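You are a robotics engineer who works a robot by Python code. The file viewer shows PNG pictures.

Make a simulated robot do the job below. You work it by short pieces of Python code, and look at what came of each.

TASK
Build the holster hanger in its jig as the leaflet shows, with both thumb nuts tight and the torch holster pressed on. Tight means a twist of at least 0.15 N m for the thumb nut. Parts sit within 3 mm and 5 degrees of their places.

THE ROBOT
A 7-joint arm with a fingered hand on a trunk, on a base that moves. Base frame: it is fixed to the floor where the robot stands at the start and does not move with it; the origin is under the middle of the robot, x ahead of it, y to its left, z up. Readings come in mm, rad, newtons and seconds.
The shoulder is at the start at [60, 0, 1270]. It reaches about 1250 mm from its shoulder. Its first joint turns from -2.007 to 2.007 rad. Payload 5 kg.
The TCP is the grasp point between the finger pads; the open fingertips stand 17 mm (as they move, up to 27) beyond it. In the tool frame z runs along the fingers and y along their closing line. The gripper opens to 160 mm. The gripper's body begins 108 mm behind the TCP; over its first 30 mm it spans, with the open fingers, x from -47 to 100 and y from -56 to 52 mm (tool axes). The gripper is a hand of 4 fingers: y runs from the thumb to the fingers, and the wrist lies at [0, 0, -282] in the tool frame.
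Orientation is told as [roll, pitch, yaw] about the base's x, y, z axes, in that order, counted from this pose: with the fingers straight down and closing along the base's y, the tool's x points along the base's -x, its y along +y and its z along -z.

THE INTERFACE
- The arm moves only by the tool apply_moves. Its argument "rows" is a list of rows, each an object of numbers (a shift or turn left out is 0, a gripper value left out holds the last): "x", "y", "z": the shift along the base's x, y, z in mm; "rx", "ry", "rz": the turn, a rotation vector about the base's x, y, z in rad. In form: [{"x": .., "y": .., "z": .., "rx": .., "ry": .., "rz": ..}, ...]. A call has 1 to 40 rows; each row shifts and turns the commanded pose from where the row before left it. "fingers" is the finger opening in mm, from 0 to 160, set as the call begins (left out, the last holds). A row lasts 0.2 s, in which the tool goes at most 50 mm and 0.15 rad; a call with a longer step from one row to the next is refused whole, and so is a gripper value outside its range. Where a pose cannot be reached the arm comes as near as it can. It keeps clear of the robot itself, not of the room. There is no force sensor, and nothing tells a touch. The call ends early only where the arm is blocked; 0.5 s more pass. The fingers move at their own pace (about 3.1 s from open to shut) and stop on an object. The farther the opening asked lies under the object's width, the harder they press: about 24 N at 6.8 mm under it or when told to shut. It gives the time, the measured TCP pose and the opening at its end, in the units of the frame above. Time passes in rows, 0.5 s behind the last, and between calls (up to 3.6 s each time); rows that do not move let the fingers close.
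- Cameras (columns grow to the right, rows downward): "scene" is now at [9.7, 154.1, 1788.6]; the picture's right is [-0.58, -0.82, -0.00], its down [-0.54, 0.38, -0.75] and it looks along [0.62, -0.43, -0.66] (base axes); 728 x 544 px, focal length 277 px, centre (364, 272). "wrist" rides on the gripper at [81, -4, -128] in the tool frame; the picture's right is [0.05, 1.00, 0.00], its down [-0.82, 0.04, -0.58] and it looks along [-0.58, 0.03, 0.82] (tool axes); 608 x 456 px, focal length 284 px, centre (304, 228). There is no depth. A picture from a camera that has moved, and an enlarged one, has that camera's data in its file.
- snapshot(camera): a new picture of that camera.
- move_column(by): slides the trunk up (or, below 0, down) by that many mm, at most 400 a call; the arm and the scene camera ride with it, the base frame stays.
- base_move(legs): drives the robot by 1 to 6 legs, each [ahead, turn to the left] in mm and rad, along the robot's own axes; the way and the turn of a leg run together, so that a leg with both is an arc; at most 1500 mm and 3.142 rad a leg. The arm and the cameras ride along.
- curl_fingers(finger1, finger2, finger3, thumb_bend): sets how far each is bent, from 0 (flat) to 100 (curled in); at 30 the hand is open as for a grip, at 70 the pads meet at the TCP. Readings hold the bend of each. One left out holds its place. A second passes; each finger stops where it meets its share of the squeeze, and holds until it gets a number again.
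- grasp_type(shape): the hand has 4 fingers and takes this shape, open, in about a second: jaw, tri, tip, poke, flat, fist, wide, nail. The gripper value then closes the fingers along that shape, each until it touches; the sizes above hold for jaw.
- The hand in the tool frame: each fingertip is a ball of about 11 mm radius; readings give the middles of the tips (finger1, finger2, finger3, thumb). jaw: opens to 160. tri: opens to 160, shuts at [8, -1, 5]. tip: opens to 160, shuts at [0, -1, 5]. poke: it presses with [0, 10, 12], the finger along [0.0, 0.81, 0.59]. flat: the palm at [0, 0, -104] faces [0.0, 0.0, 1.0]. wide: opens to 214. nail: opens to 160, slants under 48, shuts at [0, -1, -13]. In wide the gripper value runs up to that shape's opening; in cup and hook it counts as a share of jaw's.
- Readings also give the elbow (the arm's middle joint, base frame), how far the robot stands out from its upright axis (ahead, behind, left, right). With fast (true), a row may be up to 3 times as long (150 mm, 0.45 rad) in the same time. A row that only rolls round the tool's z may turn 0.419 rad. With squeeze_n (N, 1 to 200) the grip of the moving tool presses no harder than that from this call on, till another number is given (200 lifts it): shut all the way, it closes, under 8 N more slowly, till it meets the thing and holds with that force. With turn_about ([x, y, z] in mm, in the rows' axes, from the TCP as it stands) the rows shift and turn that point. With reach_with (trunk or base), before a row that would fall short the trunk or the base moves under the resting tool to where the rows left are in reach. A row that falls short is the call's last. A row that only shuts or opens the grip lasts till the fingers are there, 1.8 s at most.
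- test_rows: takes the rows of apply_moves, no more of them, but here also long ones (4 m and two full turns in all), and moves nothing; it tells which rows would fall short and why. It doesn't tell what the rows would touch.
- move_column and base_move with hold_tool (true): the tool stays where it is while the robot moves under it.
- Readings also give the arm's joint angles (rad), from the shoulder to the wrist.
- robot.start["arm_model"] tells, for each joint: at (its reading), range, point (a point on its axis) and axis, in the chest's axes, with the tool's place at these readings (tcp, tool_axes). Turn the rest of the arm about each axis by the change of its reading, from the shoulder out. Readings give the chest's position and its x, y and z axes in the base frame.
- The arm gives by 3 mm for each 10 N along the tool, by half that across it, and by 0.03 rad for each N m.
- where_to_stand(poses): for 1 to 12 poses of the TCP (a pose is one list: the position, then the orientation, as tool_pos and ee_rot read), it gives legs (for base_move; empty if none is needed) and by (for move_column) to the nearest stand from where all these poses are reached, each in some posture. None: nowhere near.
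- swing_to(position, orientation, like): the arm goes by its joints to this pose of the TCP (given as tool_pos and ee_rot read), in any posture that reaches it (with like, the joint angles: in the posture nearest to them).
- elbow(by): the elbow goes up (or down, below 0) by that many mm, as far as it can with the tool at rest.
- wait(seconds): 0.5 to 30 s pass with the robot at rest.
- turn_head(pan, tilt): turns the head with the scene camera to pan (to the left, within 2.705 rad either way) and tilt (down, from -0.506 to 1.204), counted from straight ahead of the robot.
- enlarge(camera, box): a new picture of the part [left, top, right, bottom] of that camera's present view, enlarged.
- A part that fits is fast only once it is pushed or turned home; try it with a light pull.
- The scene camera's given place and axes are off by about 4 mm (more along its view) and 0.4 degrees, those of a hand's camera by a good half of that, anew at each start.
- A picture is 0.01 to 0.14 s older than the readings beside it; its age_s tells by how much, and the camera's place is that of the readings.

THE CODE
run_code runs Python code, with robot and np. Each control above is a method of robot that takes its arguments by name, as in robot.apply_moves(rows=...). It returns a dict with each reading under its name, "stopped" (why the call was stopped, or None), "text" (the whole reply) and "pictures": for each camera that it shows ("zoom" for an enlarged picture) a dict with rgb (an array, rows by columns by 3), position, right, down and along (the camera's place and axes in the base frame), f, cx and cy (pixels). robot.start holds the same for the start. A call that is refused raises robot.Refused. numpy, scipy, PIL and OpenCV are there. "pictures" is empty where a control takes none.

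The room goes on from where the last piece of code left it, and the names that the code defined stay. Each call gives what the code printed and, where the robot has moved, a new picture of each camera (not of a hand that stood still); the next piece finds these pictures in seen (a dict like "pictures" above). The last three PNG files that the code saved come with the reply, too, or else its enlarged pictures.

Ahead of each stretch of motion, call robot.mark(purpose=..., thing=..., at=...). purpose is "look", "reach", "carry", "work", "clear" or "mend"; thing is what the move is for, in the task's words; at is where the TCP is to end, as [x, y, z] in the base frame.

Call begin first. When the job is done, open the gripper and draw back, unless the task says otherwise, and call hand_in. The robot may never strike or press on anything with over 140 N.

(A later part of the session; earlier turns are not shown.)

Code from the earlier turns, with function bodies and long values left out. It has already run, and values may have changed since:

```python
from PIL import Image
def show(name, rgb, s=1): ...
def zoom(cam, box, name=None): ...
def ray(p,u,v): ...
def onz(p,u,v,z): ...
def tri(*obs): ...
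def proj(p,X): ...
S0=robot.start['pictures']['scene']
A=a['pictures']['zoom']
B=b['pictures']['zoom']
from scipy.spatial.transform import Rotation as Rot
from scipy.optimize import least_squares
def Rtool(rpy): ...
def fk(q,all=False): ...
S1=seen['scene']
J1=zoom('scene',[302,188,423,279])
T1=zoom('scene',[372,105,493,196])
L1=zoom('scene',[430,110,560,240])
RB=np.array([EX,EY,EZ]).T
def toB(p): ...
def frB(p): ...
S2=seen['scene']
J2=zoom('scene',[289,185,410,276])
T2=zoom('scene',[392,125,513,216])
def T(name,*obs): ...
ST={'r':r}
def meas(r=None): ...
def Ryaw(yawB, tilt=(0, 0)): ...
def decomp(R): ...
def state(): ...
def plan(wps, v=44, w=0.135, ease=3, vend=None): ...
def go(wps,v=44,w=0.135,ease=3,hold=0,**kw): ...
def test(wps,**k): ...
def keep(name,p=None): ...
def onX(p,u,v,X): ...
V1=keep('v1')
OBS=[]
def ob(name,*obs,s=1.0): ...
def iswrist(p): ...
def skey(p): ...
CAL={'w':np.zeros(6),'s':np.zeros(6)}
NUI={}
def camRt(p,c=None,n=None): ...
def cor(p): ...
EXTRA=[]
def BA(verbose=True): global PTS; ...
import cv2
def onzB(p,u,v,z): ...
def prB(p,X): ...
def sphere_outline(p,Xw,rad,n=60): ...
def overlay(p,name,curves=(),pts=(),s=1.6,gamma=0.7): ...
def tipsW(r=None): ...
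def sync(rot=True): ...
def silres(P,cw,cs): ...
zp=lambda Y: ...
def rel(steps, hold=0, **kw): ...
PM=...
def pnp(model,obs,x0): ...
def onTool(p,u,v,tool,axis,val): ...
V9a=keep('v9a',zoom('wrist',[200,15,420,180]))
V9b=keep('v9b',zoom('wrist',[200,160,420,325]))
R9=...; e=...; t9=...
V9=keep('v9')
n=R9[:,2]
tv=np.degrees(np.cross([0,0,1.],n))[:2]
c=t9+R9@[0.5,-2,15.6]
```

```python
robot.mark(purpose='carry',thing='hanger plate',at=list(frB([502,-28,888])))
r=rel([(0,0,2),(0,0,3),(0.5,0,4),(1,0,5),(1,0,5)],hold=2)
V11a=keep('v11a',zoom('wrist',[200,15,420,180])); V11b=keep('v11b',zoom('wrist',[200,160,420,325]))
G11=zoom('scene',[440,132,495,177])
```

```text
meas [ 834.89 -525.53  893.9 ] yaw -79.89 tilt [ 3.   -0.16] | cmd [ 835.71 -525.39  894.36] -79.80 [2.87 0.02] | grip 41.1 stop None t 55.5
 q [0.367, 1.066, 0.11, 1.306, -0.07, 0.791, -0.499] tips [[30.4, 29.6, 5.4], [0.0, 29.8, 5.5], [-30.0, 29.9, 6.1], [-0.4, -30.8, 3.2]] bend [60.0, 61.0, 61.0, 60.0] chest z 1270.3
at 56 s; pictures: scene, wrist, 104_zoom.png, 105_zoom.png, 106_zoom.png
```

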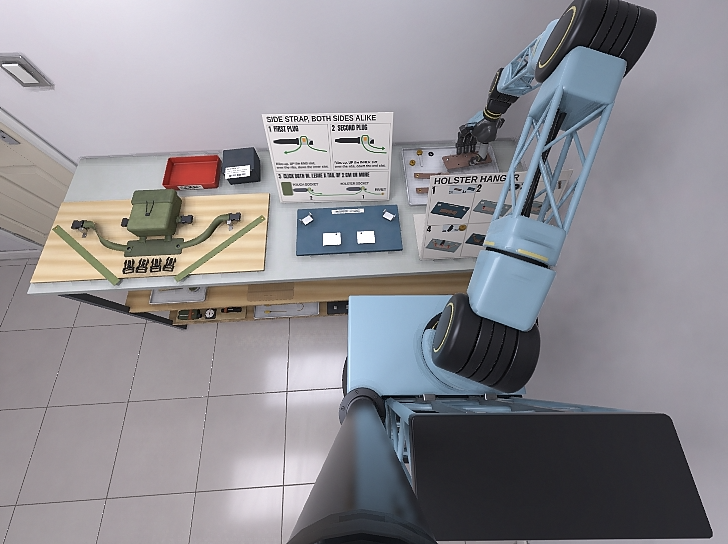

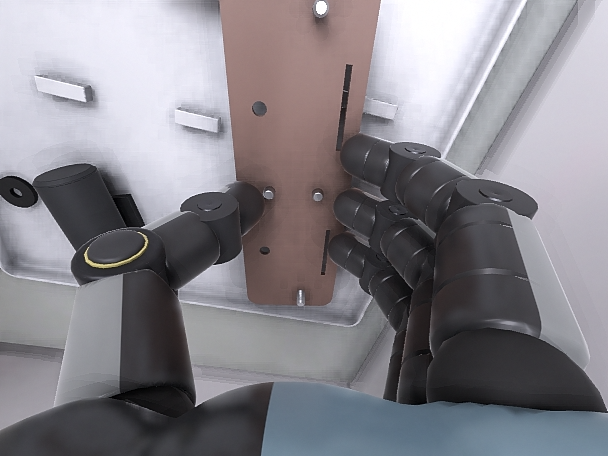

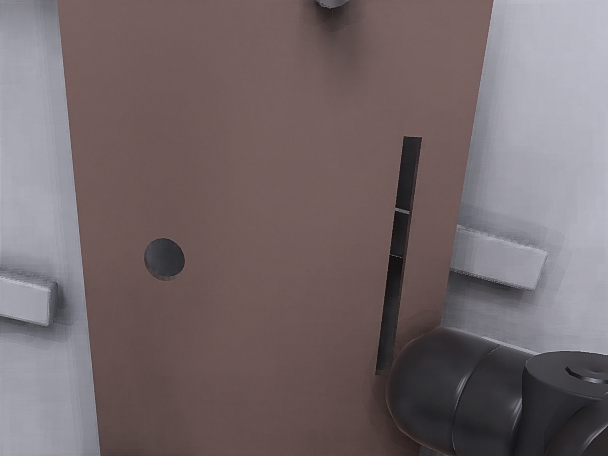

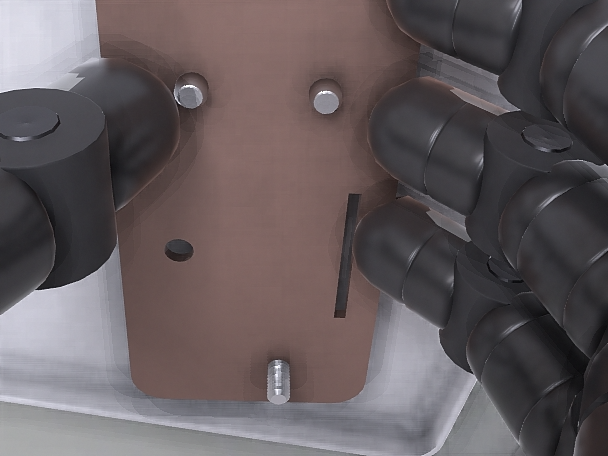

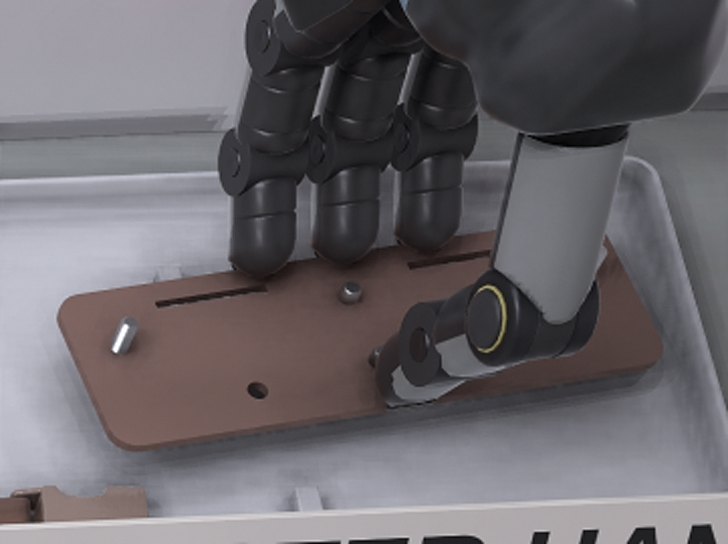

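```python
t11,R11,e=pnp(PM,[('holeL',V11a,164.5,259.5),('sLo',V11a,412.5,137),('sLi',V11a,382,375),('holeR',V11b,179,250.5),('sRi',V11b,354,194),('sRo',V11b,340,317.5),('snapN',V11b,188.5,97),('snapF',V11b,326,103)],[835,-522,875,0,0,0.17])
def inTool(t,R,tool=None):
    pT,RT=tool or meas(); return RT.T@(frB(t)-pT),RT.T@RB@R
tp,Rp=inTool(t11,R11);print(t11,e,'\n',tp,'\n',np.round(Rp,4).tolist())
def TC(name,*obs):
    x,res=tri(*[(cor(p),u,v) for p,u,v in obs]); print(name,toB(x),res); return toB(x)
TC('hanger top-left',(T1,387,292),(T2,231,304),(B,402,280));TC('hanger top-right',(L1,593,13),(S2,574,170),(A,436,31));TC('strap leaflet top-right',(S1,374,107),(S2,394,112),(S0,222,293))
for n in ('pinL','pinR','padL bl','padR br','padR fl','jig bl','jig br'): print(n,PTS[n])
test([(825,-515,1000,-72),(770,-450,1145,-42),(640,-260,1165,5),(530,-80,1080,60),(503,-28,935,90)])
```

```text
[ 830.55 -523.6   875.55] [-0.89  0.59  0.01 -0.25  0.39  0.89 -0.43  0.13  0.83 -0.19 -0.8   0.38
  1.16 -0.63 -0.3  -0.94] 
 [ 1.72 -4.16 18.41] 
 [[-0.0015, 1.0, -0.0047], [1.0, 0.0016, 0.0071], [0.0071, -0.0047, -1.0]]
hanger top-left [ 560.19 -276.3  1114.06] [0.62, 1.32, 1.93]
hanger top-right [ 560.41 -704.37 1106.27] [0.39, 0.71, 0.39]
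strap leaflet top-right [ 832.61 -200.95 1101.62] [3.6, 0.65, 3.23]
pinL [520.62  16.51 872.92]
pinR [519.67 -73.45 873.96]
padL bl [527.53  62.82 871.95]
padR br [ 527.57 -120.91  869.01]
padR fl [480.91 -59.15 869.98]
jig bl [642.25 160.34 861.92]
jig br [ 642.23 -219.45  859.81]
26 every row is in reach
fingertips at the last pose, as now bent (base frame): [[454.0, 143.0, 930.0], [442.0, 171.0, 929.0], [429.0, 198.0, 929.0], [497.0, 196.0, 932.0]]
at 56 s; pictures: scene, wrist
```

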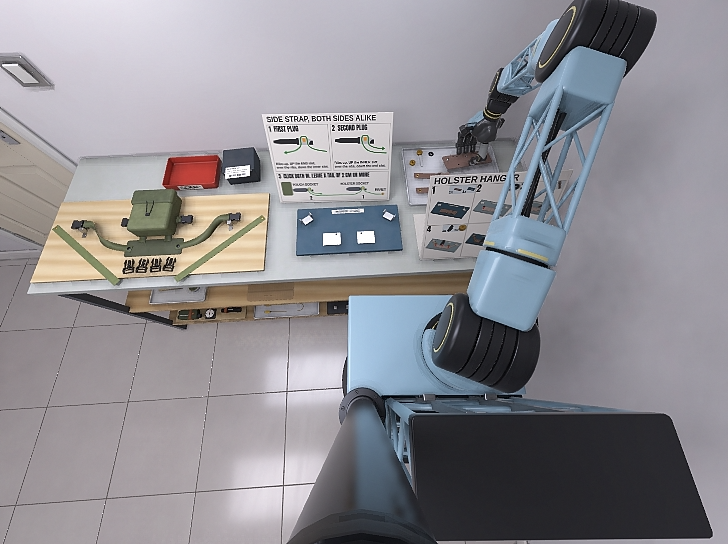

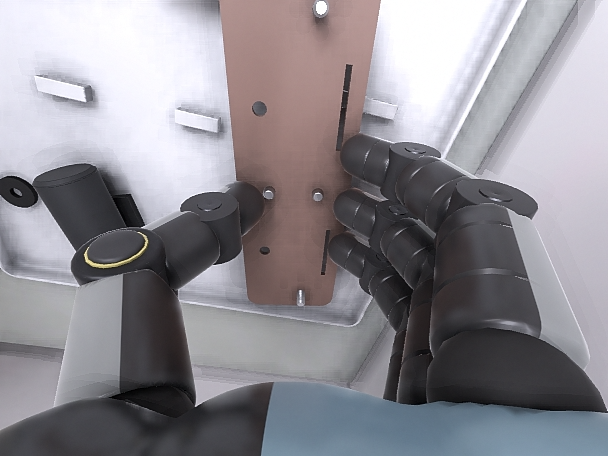

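```python
def quad_pts(a,b,c,d,n=24):
    s=np.linspace(0,1,n)[:,None,None];t=np.linspace(0,1,n)[None,:,None];a,b,c,d=map(np.array,(a,b,c,d))
    return ((a*(1-s)+b*s)*(1-t)+(d*(1-s)+c*s)*t).reshape(-1,3)
from scipy.spatial import cKDTree
OBST={'hanger leaflet':cKDTree(np.r_[quad_pts((409,-276,850),(409,-702,850),(560,-704,1114),(560,-276,1114),60),quad_pts((409,-276,852),(409,-702,852),(612,-704,852),(612,-276,852),30),quad_pts((500,-490,1010),(500,-490,850),(612,-490,850),(612,-490,851),20)]),
 'strap leaflet':cKDTree(quad_pts((678,-197,850),(678,232,850),(833,232,1114),(833,-197,1114),60))}
HAND=[((x,y,z),r_) for x in(-30,0,30) for y,z,r_ in((40,6,13),(55,-17,14),(62,-57,15),(45,-100,16))]+[((0,-42,4),15),((0,-52,-17),16),((0,-64,-58),19),((0,-45,-100),20),((81,-4,-128),22),((0,0,-135),62),((0,0,-190),50),((0,0,-240),50),((0,0,-282),55),((-55,0,-140),25)]
def clear(wps,held=(),hand=None,**k):
    rows,P=plan(wps,**k);out={}
    Pm=np.r_[P,(P[1:]+P[:-1])/2];S=(hand or HAND)+list(held);C_=np.array([s[0] for s in S],float);Rr=np.array([s[1] for s in S])
    for q in Pm:
        X=q[:3]+(RB.T@Ryaw(q[3],q[4:])@C_.T).T
        ds={n:(t.query(X)[0]-Rr).min() for n,t in OBST.items()};ds['back wall']=(948-X[:,0]-Rr).min();ds['side wall']=(X[:,1]+772-Rr).min()
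        for n,d in ds.items():
            if n not in out or d<out[n][0]: out[n]=(round(float(d)),np.round(q[:4]).tolist())
    print(len(rows),'rows',out)
held=[((x,y,20),3) for x in(-100,-50,0,50,100) for y in(-37,29)]
wp=[(820,-512,1000,-70),(760,-440,1145,-38),(640,-260,1170,8),(530,-80,1075,62),(498,-27,920,90)]
clear(wp,held,v=40)
r=go(wp,v=40,ease=4)
V12=keep('v12')
```

```text
27 rows {'hanger leaflet': (31, [606.0, -205.0, 1160.0, 23.0]), 'strap leaflet': (98, [650.0, -275.0, 1170.0, 4.0]), 'back wall': (31, [836.0, -525.0, 894.0, -80.0]), 'side wall': (140, [835.0, -525.0, 901.0, -79.0])}
meas [498.16 -27.66 918.9 ] yaw 90.13 tilt [-0.29  0.46] | cmd [498. -27. 920.] 90.00 [0. 0.] | grip 41.1 stop None t 61.6
 q [-0.122, 0.723, 0.494, 2.267, -0.981, 0.389, -1.747] tips [[30.4, 29.6, 5.4], [0.0, 29.8, 5.5], [-30.0, 29.9, 6.1], [-0.4, -30.8, 3.2]] bend [61.0, 61.0, 61.0, 60.0] chest z 1270.2
at 62 s; pictures: scene, wrist
```

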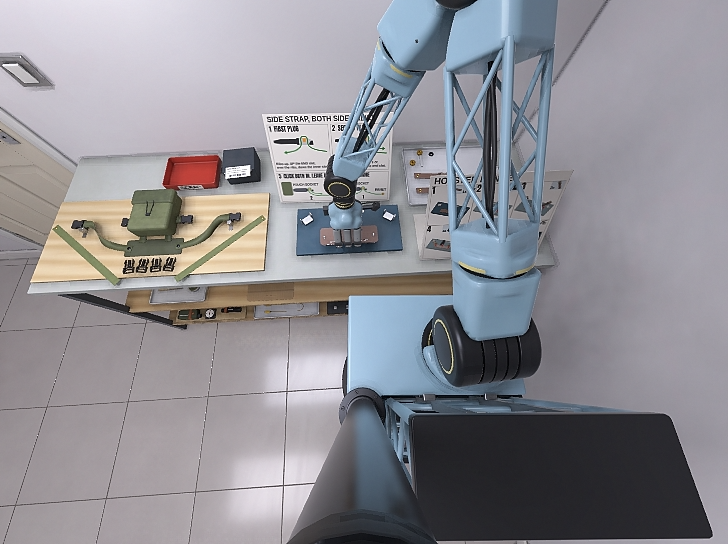

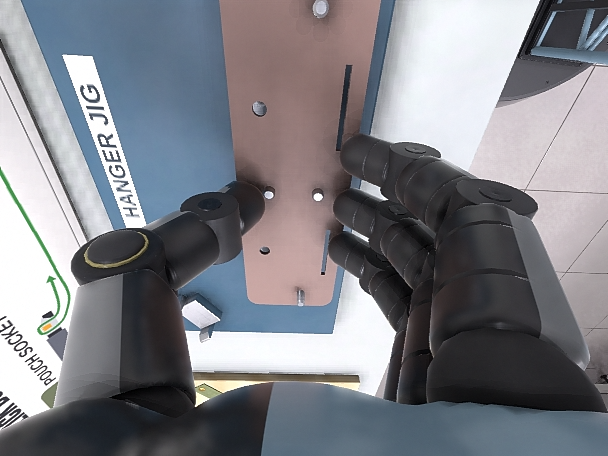

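```python
V12a=keep('v12a',zoom('wrist',[40,30,200,150])); V12b=keep('v12b',zoom('wrist',[170,235,350,370])); V12c=keep('v12c',zoom('wrist',[225,70,326,146]))
```

```text
at 62 s; pictures: 113_zoom.png, 114_zoom.png, 115_zoom.png
```

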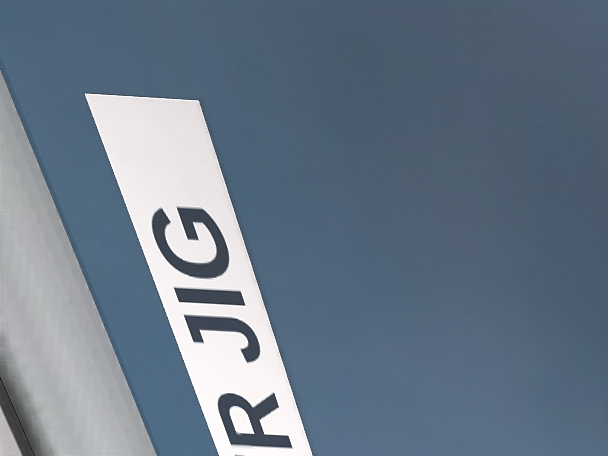

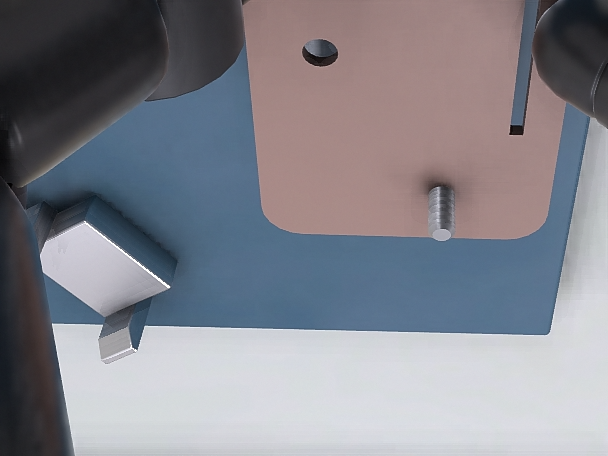

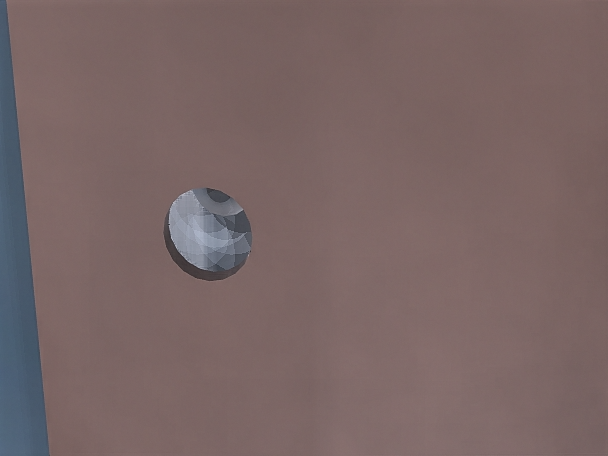

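```python
J3=zoom('scene',[289,185,410,276])
def crop(p,box,name,s=4,gamma=1.0,grid=True):
    l,t,r_,b_=box;im=(255*(p['rgb'][t:b_,l:r_]/255.)**gamma).astype(np.uint8)
    im=cv2.resize(im,None,fx=s,fy=s,interpolation=cv2.INTER_CUBIC)
    if grid:
        st=10 if s>=5 else 20
        for x in range((l//st+1)*st,r_,st):
            X=int((x-l)*s);cv2.line(im,(X,0),(X,8),(255,255,0),1);cv2.putText(im,str(x),(X-12,20),0,0.38,(255,255,0),1)
        for y in range((t//st+1)*st,b_,st):
            Y=int((y-t)*s);cv2.line(im,(0,Y),(8,Y),(255,255,0),1);cv2.putText(im,str(y),(10,Y+4),0,0.38,(255,255,0),1)
    Image.fromarray(im).save(name)
crop(J2,(40,130,320,320),'c1.png');crop(J1,(50,180,350,340),'c2.png')
```

```text
at 62 s; pictures: c1.png, c2.png
```

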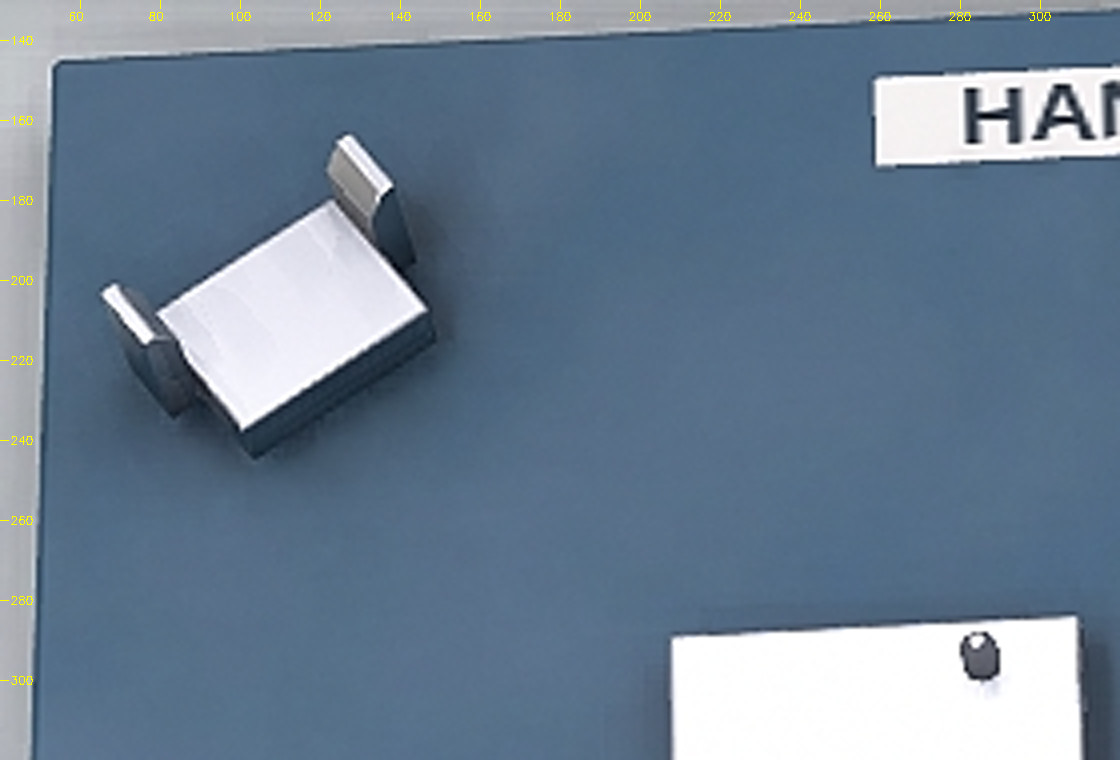

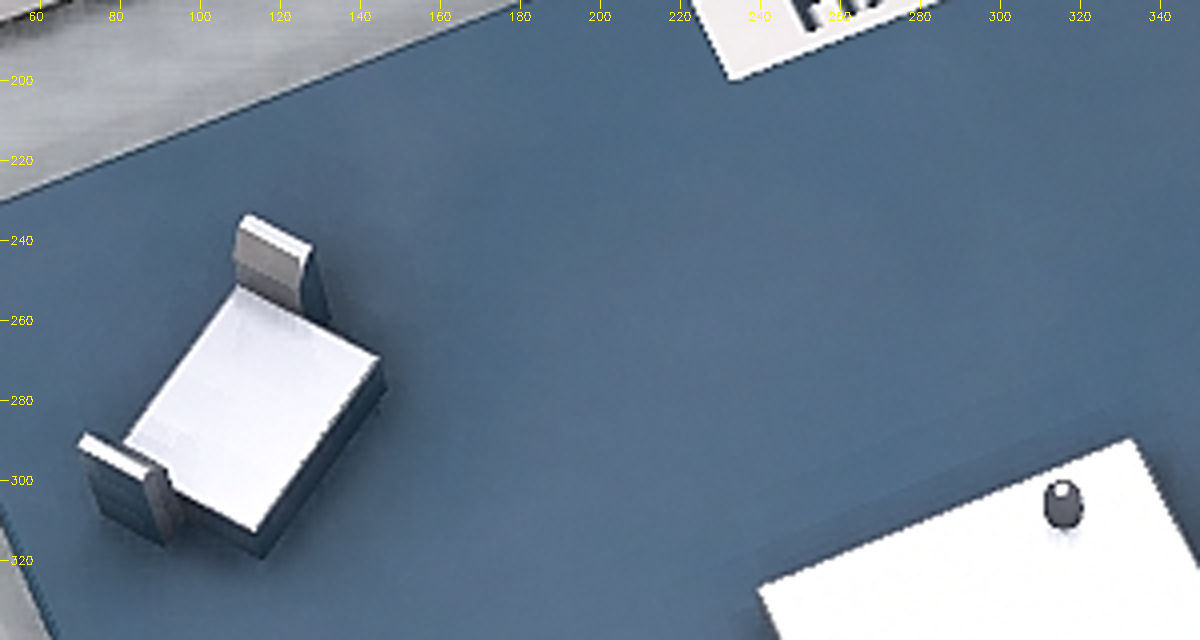

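```python
crop(J2,(400,130,670,310),'c1.png');crop(J1,(380,60,620,270),'c2.png')
```

```text
at 62 s; pictures: c1.png, c2.png
```

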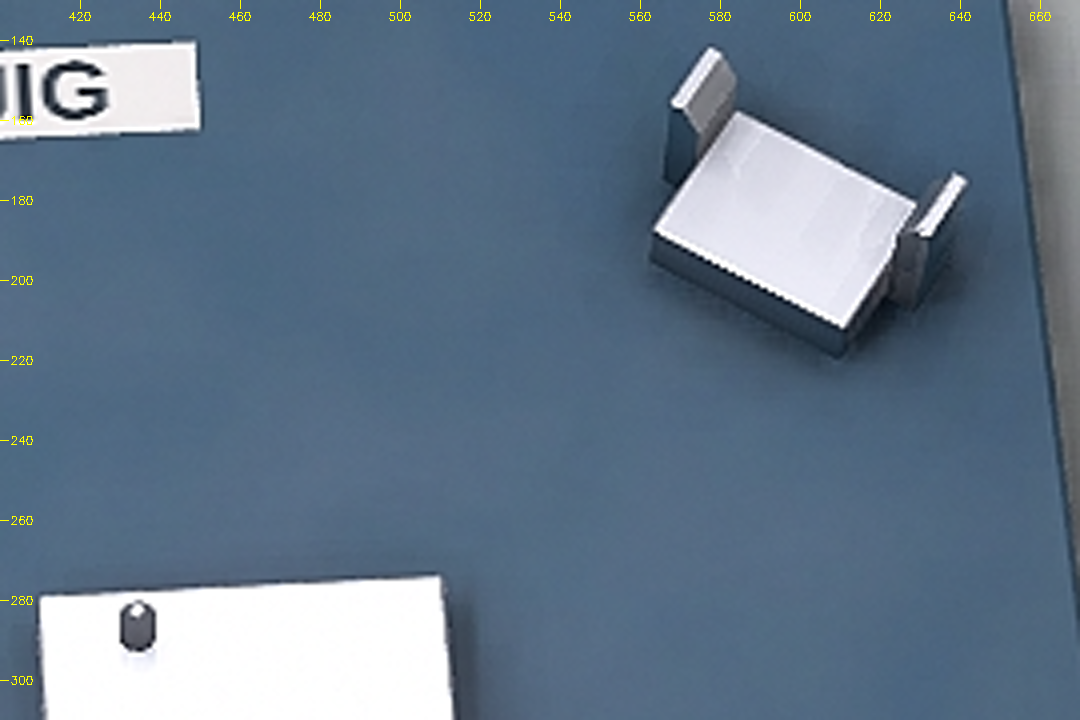

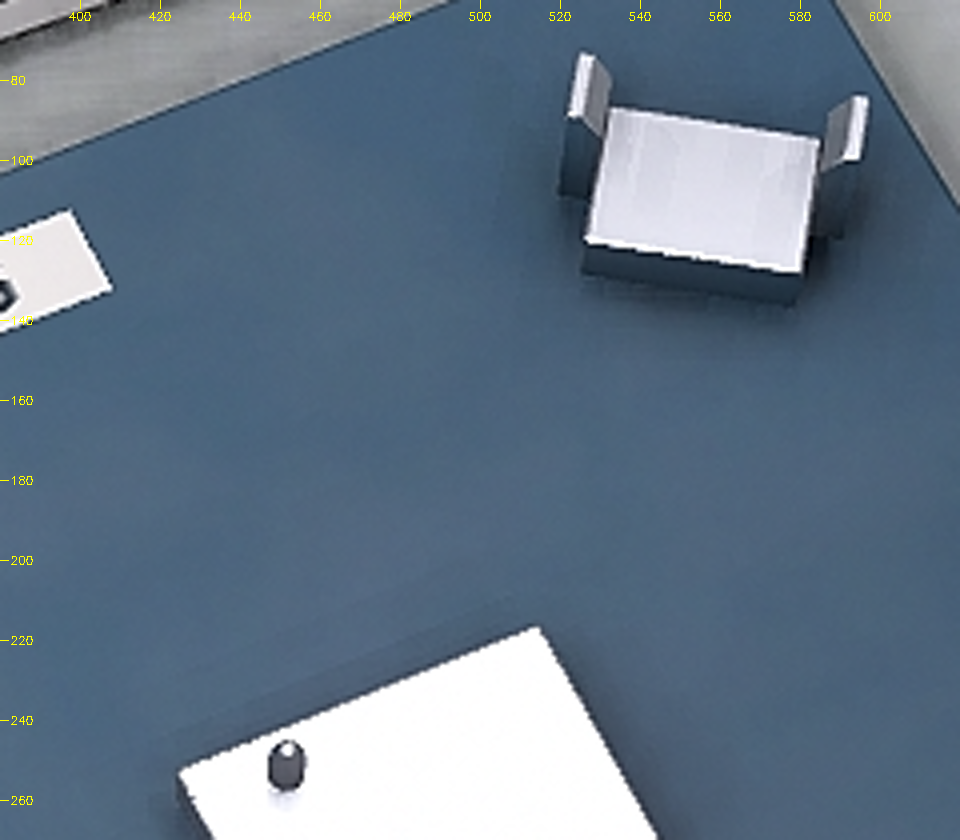

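```python
ob('label rf',(J2,449,140.3),(J1,397.6,112.4),(V12a,85.5,94));ob('label rn',(J2,450.2,162),(J1,408.2,132),(V12a,199,100.5))
ob('nestL if',(J2,147,207.5),(J1,144.7,269.5),(V12b,85,221));ob('nestL in',(J2,100.7,237),(J1,114,312.5),(V12b,170,287));ob('nestL on',(J2,79.5,209),(J1,80.7,291),(V12b,106,317),s=1.5);ob('nestL of',(J2,123,180),(J1,109.5,251.5))
ob('nestR if',(J2,563,187),(J1,526,120));ob('nestR in',(J2,610.7,212),(J1,580.3,128));ob('nestR on',(J2,629,181),(J1,584.7,94.8));ob('nestR of',(J2,584.3,157.5),(J1,532.8,87))
ob('jig fl',(V12b,549.5,334.5),s=2)
ob('tipR',(J2,434.5,282.3),(J1,451.8,247.2),(V12c,217,194));ob('tipL',(J2,284.3,290),(J1,315.5,302.3))
def level(groups):
    def f(P,cw,cs):
        return np.array([(P[n][2]-P[g[0]][2])/0.25 for g in groups for n in g[1:]])
    return f
LEV=[['padL bl','padL br','padL fl','padL fr','padR bl','padR br','padR fl','padR fr'],['tipL','tipR'],['nestL if','nestL in','nestL on','nestL of','nestR if','nestR in','nestR on','nestR of'],['label rf','label rn'],['jig bl','jig br','jig fl','jig fr']]
EXTRA[:]=[silres,level(LEV)]
import inspect
_BA=BA
def BA(verbose=True,snp=0.6,snr=0.0013):
    names=sorted({o[0] for o in OBS});keys=sorted({skey(o[1]) for o in OBS})
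    X0=np.array([tri(*[(cor(o[1]),o[2],o[3]) for o in OBS if o[0]==n])[0] for n in names])
    ki=np.array([keys.index(skey(o[1])) for o in OBS]);ni=np.array([names.index(o[0]) for o in OBS])
    kp=[next(o[1] for o in OBS if skey(o[1])==k) for k in keys];kw=np.array([iswrist(p) for p in kp])
    KR=np.array([np.array([p['right'],p['down'],p['along']],float).T for p in kp]);KO=np.array([p['position'] for p in kp],float)
    F=np.array([[o[1]['f'],o[1]['cx'],o[1]['cy'],o[2],o[3],o[4]] for o in OBS],float)
    sw=np.r_[[2.]*3,[0.004]*3];ss=np.r_[4,4,6,[0.007]*3];sn=np.r_[[snp]*3,[snr]*3]
    nk=len(keys)
    def unpack(x): return x[:6]*sw,x[6:12]*ss,x[12:12+6*nk].reshape(nk,6)*sn,X0+x[12+6*nk:].reshape(-1,3)
    def res(x):
        cw,cs,nn,X=unpack(x);c=np.where(kw[:,None],cw,cs)+nn
        Rc=KR@Rot.from_rotvec(c[:,3:]).as_matrix();o=KO+np.einsum('kij,kj->ki',KR,c[:,:3])
        d=np.einsum('kji,kj->ki',Rc[ki],X[ni]-o[ki])
        e=np.c_[F[:,1]+F[:,0]*d[:,0]/d[:,2]-F[:,3],F[:,2]+F[:,0]*d[:,1]/d[:,2]-F[:,4]]/F[:,5:6]
        P=dict(zip(names,X))
        return np.r_[e.ravel(),x[:12+6*nk],np.concatenate([np.atleast_1d(f(P,cw,cs)) for f in EXTRA]) if EXTRA else []]
    x0=np.zeros(12+6*nk+3*len(names));x0[:6]=CAL['w']/sw;x0[6:12]=CAL['s']/ss
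    s=least_squares(res,x0,loss='soft_l1',f_scale=2.0)
    cw,cs,nn,X=unpack(s.x);CAL['w']=cw;CAL['s']=cs
    for k,n in zip(keys,nn): NUI[k]=n
    cov=np.linalg.inv(s.jac.T@s.jac);sd=np.sqrt(np.diag(cov))
    e=s.fun[:2*len(OBS)].reshape(-1,2)
    print('wrist',cw[:3],np.degrees(cw[3:]),'+-',sd[:3]*sw[:3],np.degrees(sd[3:6]*sw[3:]));print('scene',cs[:3],np.degrees(cs[3:]));print('rms',np.sqrt((e**2).mean()))
    global PTS
    PTS={n:toB(x) for n,x in zip(names,X)}
    for i,n in enumerate(names):
        if verbose is True or (verbose and any(n.startswith(v) for v in verbose)): print(n,PTS[n],'sd',sd[12+6*nk+3*i:12+6*nk+3*i+3],'maxres %.1f'%np.abs(e[ni==i]).max())
BA(['label','nest','tip','pad','jig','t hole'])
print('nui',NUI[skey(V12a)])
t12,R12,e=pnp(PM,[('holeL',V12c,208.5,234),('holeR',V12b,320.5,52.5),('sRo',V12b,516.5,135),('sLo',V12,348.8,64.5),('sLi',V12,338.6,150.5),('snapN',V12,268.3,195),('snapF',V12,317.8,197.2),('studR',V12b,442,235)],[502,-28,900,0,0,3.14])
print(t12,np.degrees(Rot.from_matrix(R12).as_euler('xyz')),e)
for n in ('holeL','holeR'): print(n,t12+R12@PM[n])
```

```text
wrist [ 2.21  0.05 -1.12] [-0.08  0.26  0.31] +- [0.66 0.58 1.11] [0.11 0.14 0.11]
scene [-0.86  0.3   0.39] [0.16 0.34 0.08]
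rms 0.4542054770916072
jig bl [642.44 160.94 861.68] sd [1.08 1.11 1.64] maxres 0.5
jig br [ 641.36 -218.49  861.67] sd [1.   0.64 1.66] maxres 0.9
jig fl [453.28 160.44 861.78] sd [1.03 1.09 1.63] maxres 1.7
jig fr [ 452.38 -217.42  861.6 ] sd [0.99 0.82 1.65] maxres 3.0
label rf [631.5  -89.39 861.61] sd [1.34 0.75 2.16] maxres 0.2
label rn [615.39 -89.37 861.61] sd [1.22 0.72 2.17] maxres 0.4
nestL if [587.2  100.28 871.76] sd [0.81 0.97 1.46] maxres 0.4
nestL in [567.71 128.1  871.68] sd [0.85 1.02 1.46] maxres 0.5
nestL of [607.62 115.23 871.75] sd [0.97 1.04 1.48] maxres 0.2
nestL on [588.18 141.84 871.86] sd [0.92 1.13 1.47] maxres 1.5
nestR if [ 586.39 -157.43  871.76] sd [0.84 0.67 1.48] maxres 0.0
nestR in [ 566.78 -185.51  871.77] sd [0.84 0.67 1.48] maxres 0.4
nestR of [ 606.87 -172.57  871.76] sd [0.86 0.67 1.48] maxres 0.2
nestR on [ 587.98 -199.27  871.78] sd [0.85 0.69 1.48] maxres 0.9
padL bl [528.82  63.2  869.58] sd [1.13 0.95 1.98] maxres 0.5
padL br [527.88   2.02 869.57] sd [1.12 0.85 1.99] maxres 0.5
padL fl [481.28  63.4  869.58] sd [1.1  0.93 1.99] maxres 0.1
padL fr [481.18   2.55 869.59] sd [1.08 0.83 1.99] maxres 0.3
padR bl [528.03 -59.13 869.59] sd [1.11 0.76 1.99] maxres 0.4
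padR br [ 527.46 -120.5   869.58] sd [1.12 0.7  1.99] maxres 0.2
padR fl [481.22 -58.92 869.59] sd [1.07 0.76 1.99] maxres 0.1
padR fr [ 480.86 -120.15  869.59] sd [1.09 0.71 1.99] maxres 0.9
t holeL [ 844.23 -477.02  862.31] sd [0.69 0.58 1.58] maxres 0.3
t holeR [ 846.75 -567.02  857.8 ] sd [0.79 0.74 1.58] maxres 0.7
tipL [520.57  16.85 877.87] sd [0.97 0.86 1.63] maxres 0.1
tipR [520.54 -73.28 877.87] sd [0.66 0.61 1.62] maxres 0.5
nui [ 0.05 -0.4   0.1   0.   -0.   -0.  ]
[500.7  -29.8  900.45] [   0.2    -0.46 -179.96] [-0.04 -0.06 -0.12  0.56  0.04  0.81  0.07  0.05 -0.34  0.19  0.59 -0.45
  0.12 -0.61  0.02 -0.97]
holeL [518.72 -74.79 900.47]
holeR [518.67  15.21 900.15]
at 62 s; pictures: none, as the robot has not moved
```

```python
r=rel([(0.9,0.7,-5),(0.7,0.6,-7),(0.25,0.25,-5)])
V13c=keep('v13c',zoom('wrist',[225,70,326,146]));V13b=keep('v13b',zoom('wrist',[225,215,326,291]))
```

```text
meas [499.93 -25.94 902.  ] yaw 90.13 tilt [-0.29  0.46] | cmd [499.85 -25.45 903.  ] 90.00 [0. 0.] | grip 41.1 stop None t 62.6
 q [-0.157, 0.752, 0.454, 2.255, -1.014, 0.363, -1.714] tips [[30.4, 29.6, 5.4], [0.0, 29.8, 5.5], [-30.0, 29.9, 6.1], [-0.4, -30.8, 3.2]] bend [61.0, 61.0, 61.0, 60.0] chest z 1270.2
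at 63 s; pictures: scene, wrist, 118_zoom.png, 119_zoom.png
```

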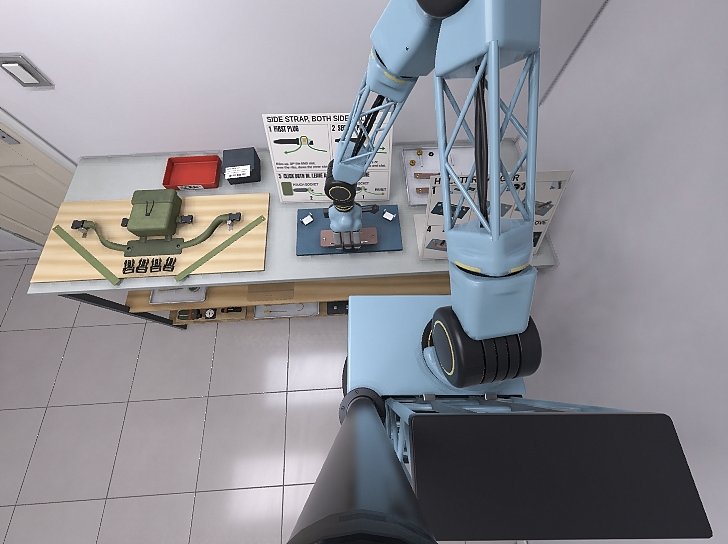

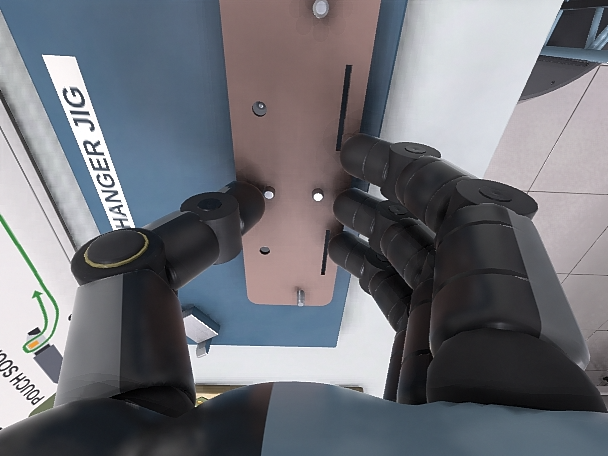

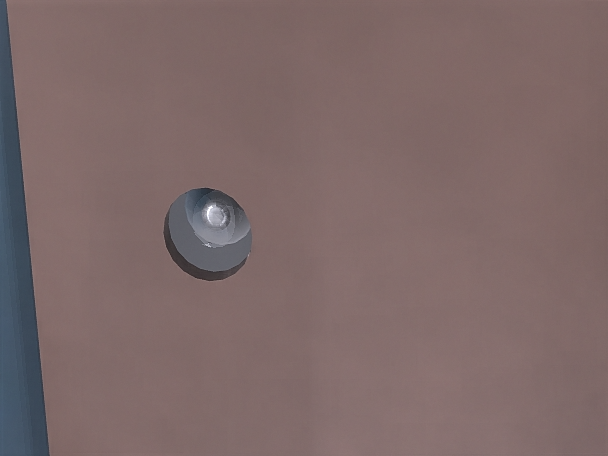

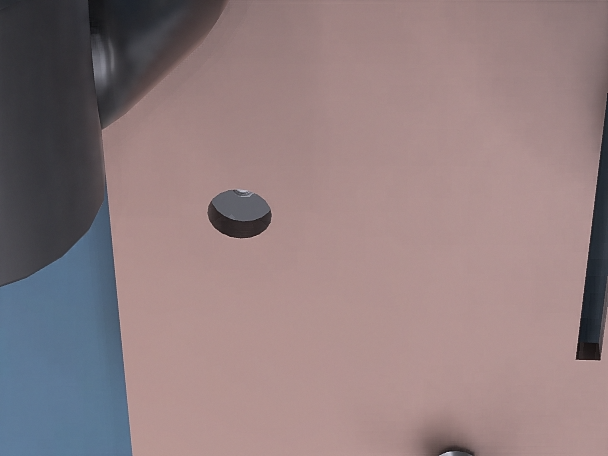

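```python
hz=900.3-16.9
dR=onzB(V13c,216.5,215,877.9)-onzB(V13c,208.5,234,hz);dL=onzB(V13b,243,190,877.9)-onzB(V13b,239.5,213.5,hz)
print(dR,dL)
d=(dR+dL)/2
if np.abs(d[:2]).max()<1.5:
    r=rel([(d[0],d[1],-2),(0,0,-3),(0,0,-3),(0,0,-2.5),(0,0,-1.7)])
    V14c=keep('v14c',zoom('wrist',[225,70,326,146]));V14b=keep('v14b',zoom('wrist',[225,215,326,291]))
```

```text
[-0.07 -0.34 -5.5 ] [ 0.16  1.02 -5.5 ]
meas [498.97 -25.39 893.6 ] yaw 89.95 tilt [-0.29  0.46] | cmd [499.89 -25.11 890.8 ] 90.00 [0. 0.] | grip 41.2 stop None t 63.8
 q [-0.18, 0.768, 0.428, 2.251, -1.038, 0.342, -1.689] tips [[30.4, 29.6, 5.4], [0.0, 29.8, 5.5], [-30.0, 29.9, 6.1], [-0.4, -30.8, 3.2]] bend [60.0, 61.0, 61.0, 60.0] chest z 1270.3
at 64 s; pictures: scene, wrist, 122_zoom.png, 123_zoom.png
```

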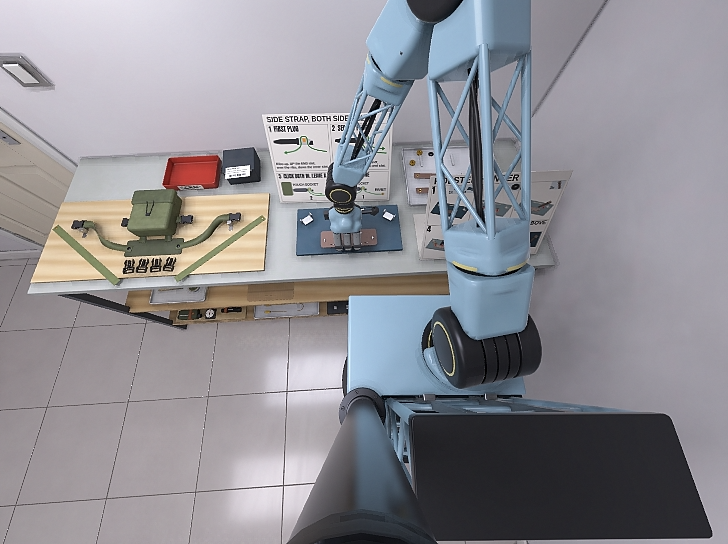

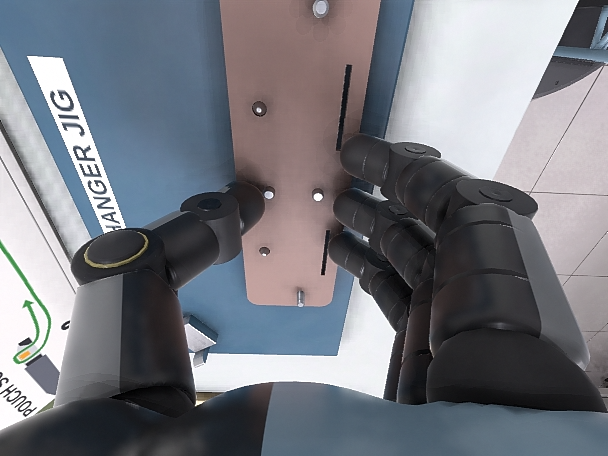

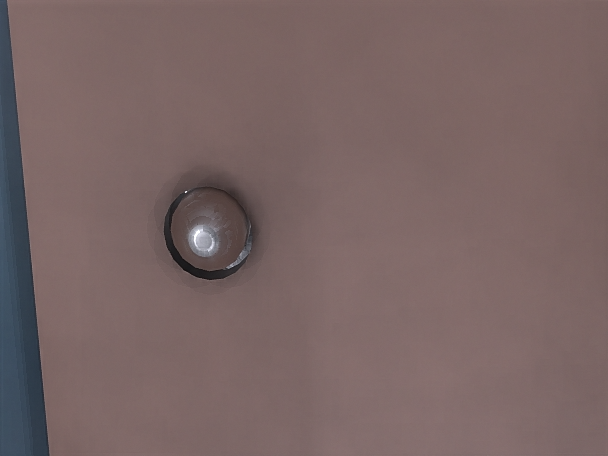

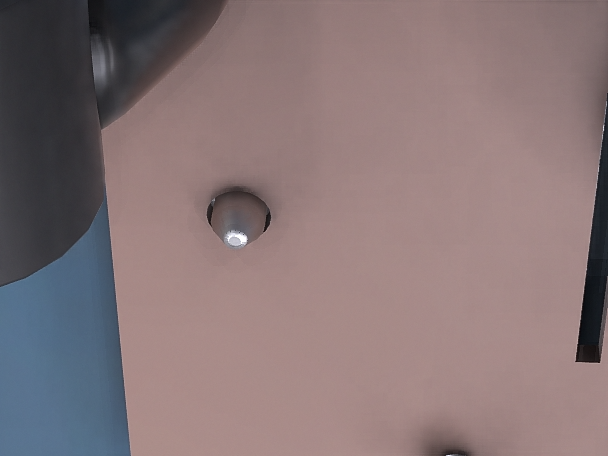

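```python
robot.mark(purpose='clear',thing='hanger plate',at=list(frB([520,-50,1000])))
r=rel([(0,0,2),(0,0,2),(0,0,1)],fingers=66,squeeze_n=200)
sync()
r=go([(500,-28,930,88),(522,-55,1010,66)],v=40)
V15=keep('v15')
```

```text
meas [500.46 -25.74 895.5 ] yaw 90.07 tilt [-0.29  0.52] | cmd [499.89 -25.11 895.8 ] 90.00 [0. 0.] | grip 65.6 stop None t 64.9
 q [-0.173, 0.763, 0.433, 2.253, -1.033, 0.347, -1.696] tips [[30.1, 42.7, 6.9], [-0.3, 42.8, 7.2], [-30.3, 43.6, 7.6], [-0.2, -46.0, 4.2]] bend [54.0, 54.0, 54.0, 53.0] chest z 1270.1
meas [ 521.09  -53.28 1009.9 ] yaw 66.18 tilt [-0.01 -0.31] | cmd [ 522.  -55. 1010.] 66.00 [0. 0.] | grip 65.6 stop None t 66.5
 q [0.045, 0.548, 0.616, 2.267, -0.681, 0.504, -1.67] tips [[30.1, 42.7, 6.9], [-0.3, 42.8, 7.2], [-30.3, 43.6, 7.6], [-0.2, -46.0, 4.2]] bend [54.0, 54.0, 54.0, 53.0] chest z 1270.2
at 67 s; pictures: scene, wrist
```

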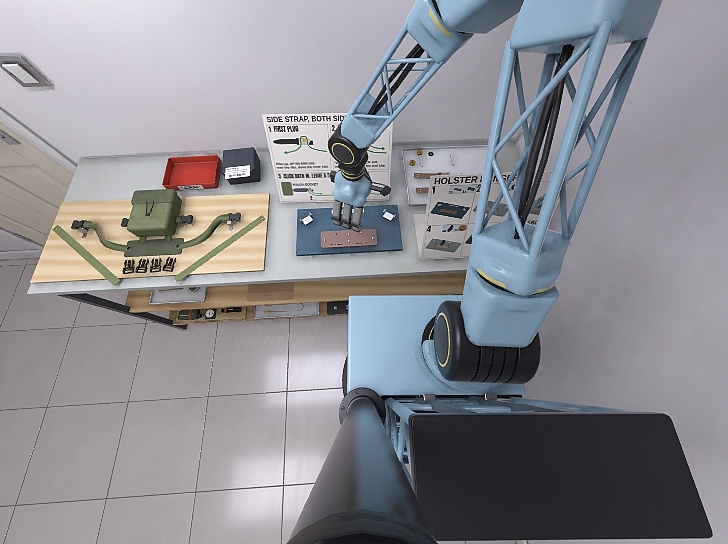

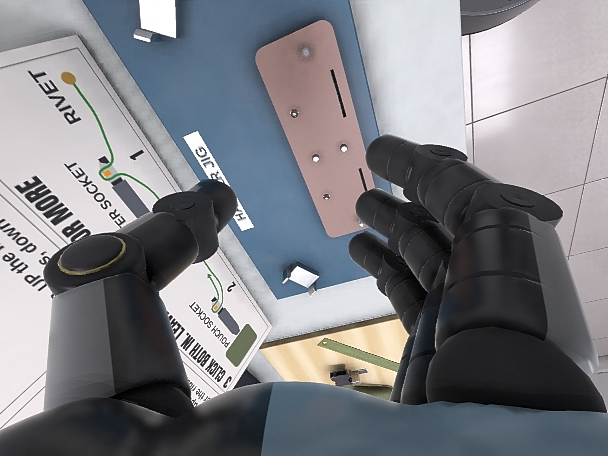

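```python
V15a=keep('v15a',zoom('wrist',[245,15,385,120]));V15b=keep('v15b',zoom('wrist',[280,135,400,240]));J4=zoom('scene',[289,185,410,276])
V15c=keep('v15c',zoom('wrist',[110,0,211,76]));V15d=keep('v15d',zoom('wrist',[250,240,351,316]))
for n,p in (('a',V15a),('b',V15b),('j',J4)): Image.fromarray(p['rgb']).save(n+'.png')
robot.mark(purpose='reach',thing='washer',at=list(frB([657,-573,870])))
r=robot.grasp_type(shape='nail');ST['r']=r;state()
```

```text
meas [ 521.    -53.24 1010.4 ] yaw 66.29 tilt [-0.11 -0.39] | cmd [ 522.  -55. 1010.] 66.00 [0. 0.] | grip 159.8 stop None t 67.4
 q [0.047, 0.548, 0.616, 2.267, -0.681, 0.504, -1.67] tips [[30.0, 122.4, -12.1], [-0.5, 90.3, 7.2], [-29.9, 117.9, -8.7], [-0.4, -90.2, 5.2]] bend [4.0, 30.0, 6.0, 31.0] chest z 1270.2
at 67 s; pictures: scene, wrist, a.png, b.png, j.png
```

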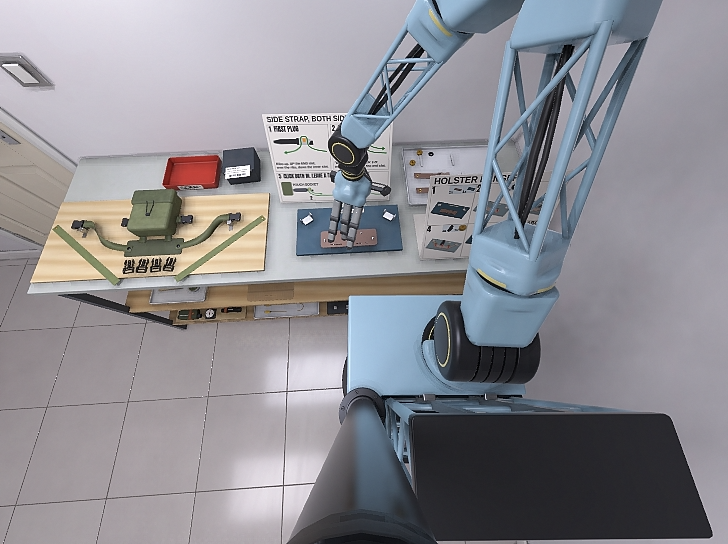

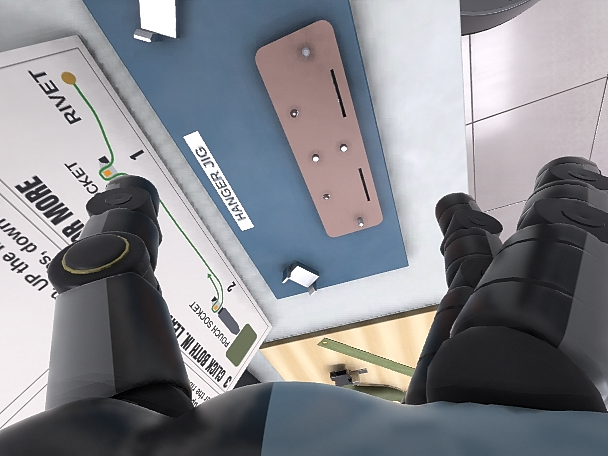

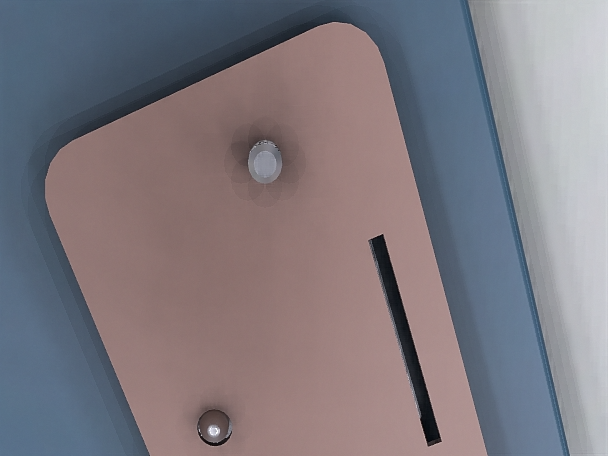

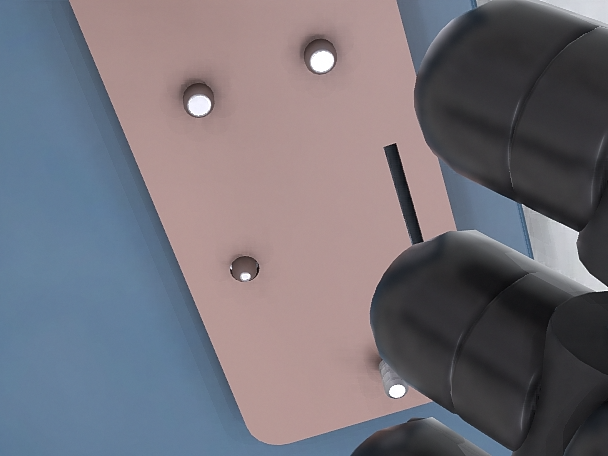

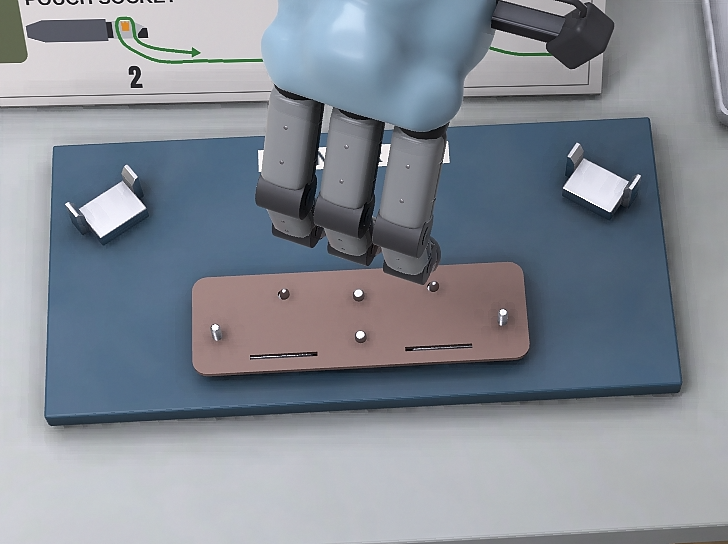

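```python
ob('tipR',(V15a,214.5,431),(J4,434.5,282.8),s=1.3);ob('tipL',(V15b,245.5,276))
ob('studR',(V15a,265,164),(J4,503.7,312));ob('studL',(V15b,397.5,391),(J4,215.3,327))
ob('snapFar',(V15b,199,103),(J4,358.5,293.3));ob('snapNear',(V15b,320.5,59),(J4,360,335))
ob('slotR o',(V15a,376,237),(J4,472,345.5));ob('slotR i',(V15a,434,443.5),(J4,405.5,349));ob('slotL i',(V15b,390.5,145),(J4,317,353.8))
LEV+= [['studR','studL'],['snapFar','snapNear'],['slotR o','slotR i','slotL i']]
EXTRA[:]=[silres,level(LEV)]
BA(['stud','snap','slot','tip','nest','t washer','t nut','t g'])
V16=keep('v16');V16a=keep('v16a',zoom('wrist',[110,0,211,76]));V16b=keep('v16b',zoom('wrist',[250,240,351,316]))
# top view of the tray from the first wrist picture and the last
def ortho(p,z,X0,X1,Y0,Y1,s=2.5):
    Xs=np.arange(X1,X0,-1/s);Ys=np.arange(Y1,Y0,-1/s);G=np.stack(np.meshgrid(Xs,Ys,indexing='ij'),-1)
    W=np.c_[G.reshape(-1,2),np.full(G.shape[0]*G.shape[1],z)]@RB.T;q=cor(p);d=W-q['position'];zz=d@q['along']
    u=q['cx']+q['f']*(d@q['right'])/zz-0.5;v=q['cy']+q['f']*(d@q['down'])/zz-0.5
    im=cv2.remap(p['rgb'],u.reshape(G.shape[:2]).astype(np.float32),v.reshape(G.shape[:2]).astype(np.float32),cv2.INTER_CUBIC)
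    return im
def grid(im,X0,X1,Y0,Y1,s,st=20):
    im=im.copy()
    for X in range((X0//st+1)*st,X1,st):
        y=int((X1-X)*s);cv2.line(im,(0,y),(8,y),(255,0,0),1);cv2.putText(im,str(X),(10,y+4),0,0.4,(255,0,0),1)
    for Y in range((Y0//st+1)*st,Y1,st):
        x=int((Y1-Y)*s);cv2.line(im,(x,0),(x,8),(255,0,0),1);cv2.putText(im,str(Y),(x-16,20),0,0.4,(255,0,0),1)
    return im
Image.fromarray(grid(ortho(V1,858,560,970,-720,-220),560,970,-720,-220,2.5)).save('top.png')
```

```text
wrist [ 2.69 -0.03 -0.27] [-0.1   0.19  0.25] +- [0.61 0.58 1.03] [0.11 0.13 0.1 ]
scene [-0.51  0.35  0.38] [0.14 0.36 0.06]
rms 0.44056698485563356
nestL if [586.85 100.02 871.02] sd [0.75 0.94 1.45] maxres 0.4
nestL in [567.35 127.83 870.94] sd [0.78 0.99 1.45] maxres 0.5
nestL of [607.3  114.98 871.01] sd [0.91 1.02 1.47] maxres 0.2
nestL on [587.83 141.6  871.12] sd [0.86 1.11 1.46] maxres 1.5
nestR if [ 586.22 -157.84  871.02] sd [0.81 0.64 1.47] maxres 0.0
nestR in [ 566.61 -185.95  871.03] sd [0.81 0.64 1.47] maxres 0.4
nestR of [ 606.71 -172.99  871.02] sd [0.83 0.64 1.47] maxres 0.2
nestR on [ 587.83 -199.71  871.04] sd [0.83 0.66 1.47] maxres 0.9
slotL i [478.87  -1.68 873.34] sd [0.69 0.84 1.85] maxres 0.1
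slotR i [479.01 -54.37 873.32] sd [0.63 0.69 1.86] maxres 0.1
slotR o [478.74 -94.42 873.33] sd [0.6  0.61 1.85] maxres 0.6
snapFar [516.24 -28.16 876.48] sd [0.63 0.83 1.94] maxres 0.3
snapNear [488.17 -28.09 876.47] sd [0.65 0.79 1.94] maxres 0.4
studL [494.23  57.18 885.36] sd [0.75 1.06 1.83] maxres 0.5
studR [ 493.89 -113.75  885.35] sd [0.59 0.58 1.84] maxres 0.2
t g1 [ 774.03 -315.41  861.09] sd [0.82 0.56 1.66] maxres 0.7
t g2 [ 705.16 -315.81  859.44] sd [0.71 0.52 1.62] maxres 0.3
t nut1 [ 895.09 -340.08  862.98] sd [1.13 0.65 1.8 ] maxres 0.4
t nut2 [ 843.58 -303.5   863.32] sd [0.96 0.62 1.71] maxres 0.6
t washer1 [ 891.3  -388.67  853.37] sd [4.   0.77 4.02] maxres 0.3
t washer2 [ 658.   -573.84  853.23] sd [0.71 0.86 1.91] maxres 0.7
tipL [520.27  16.68 877.58] sd [0.65 0.75 1.47] maxres 0.5
tipR [520.06 -73.73 877.58] sd [0.56 0.55 1.47] maxres 0.5
at 67 s; pictures: top.png
```

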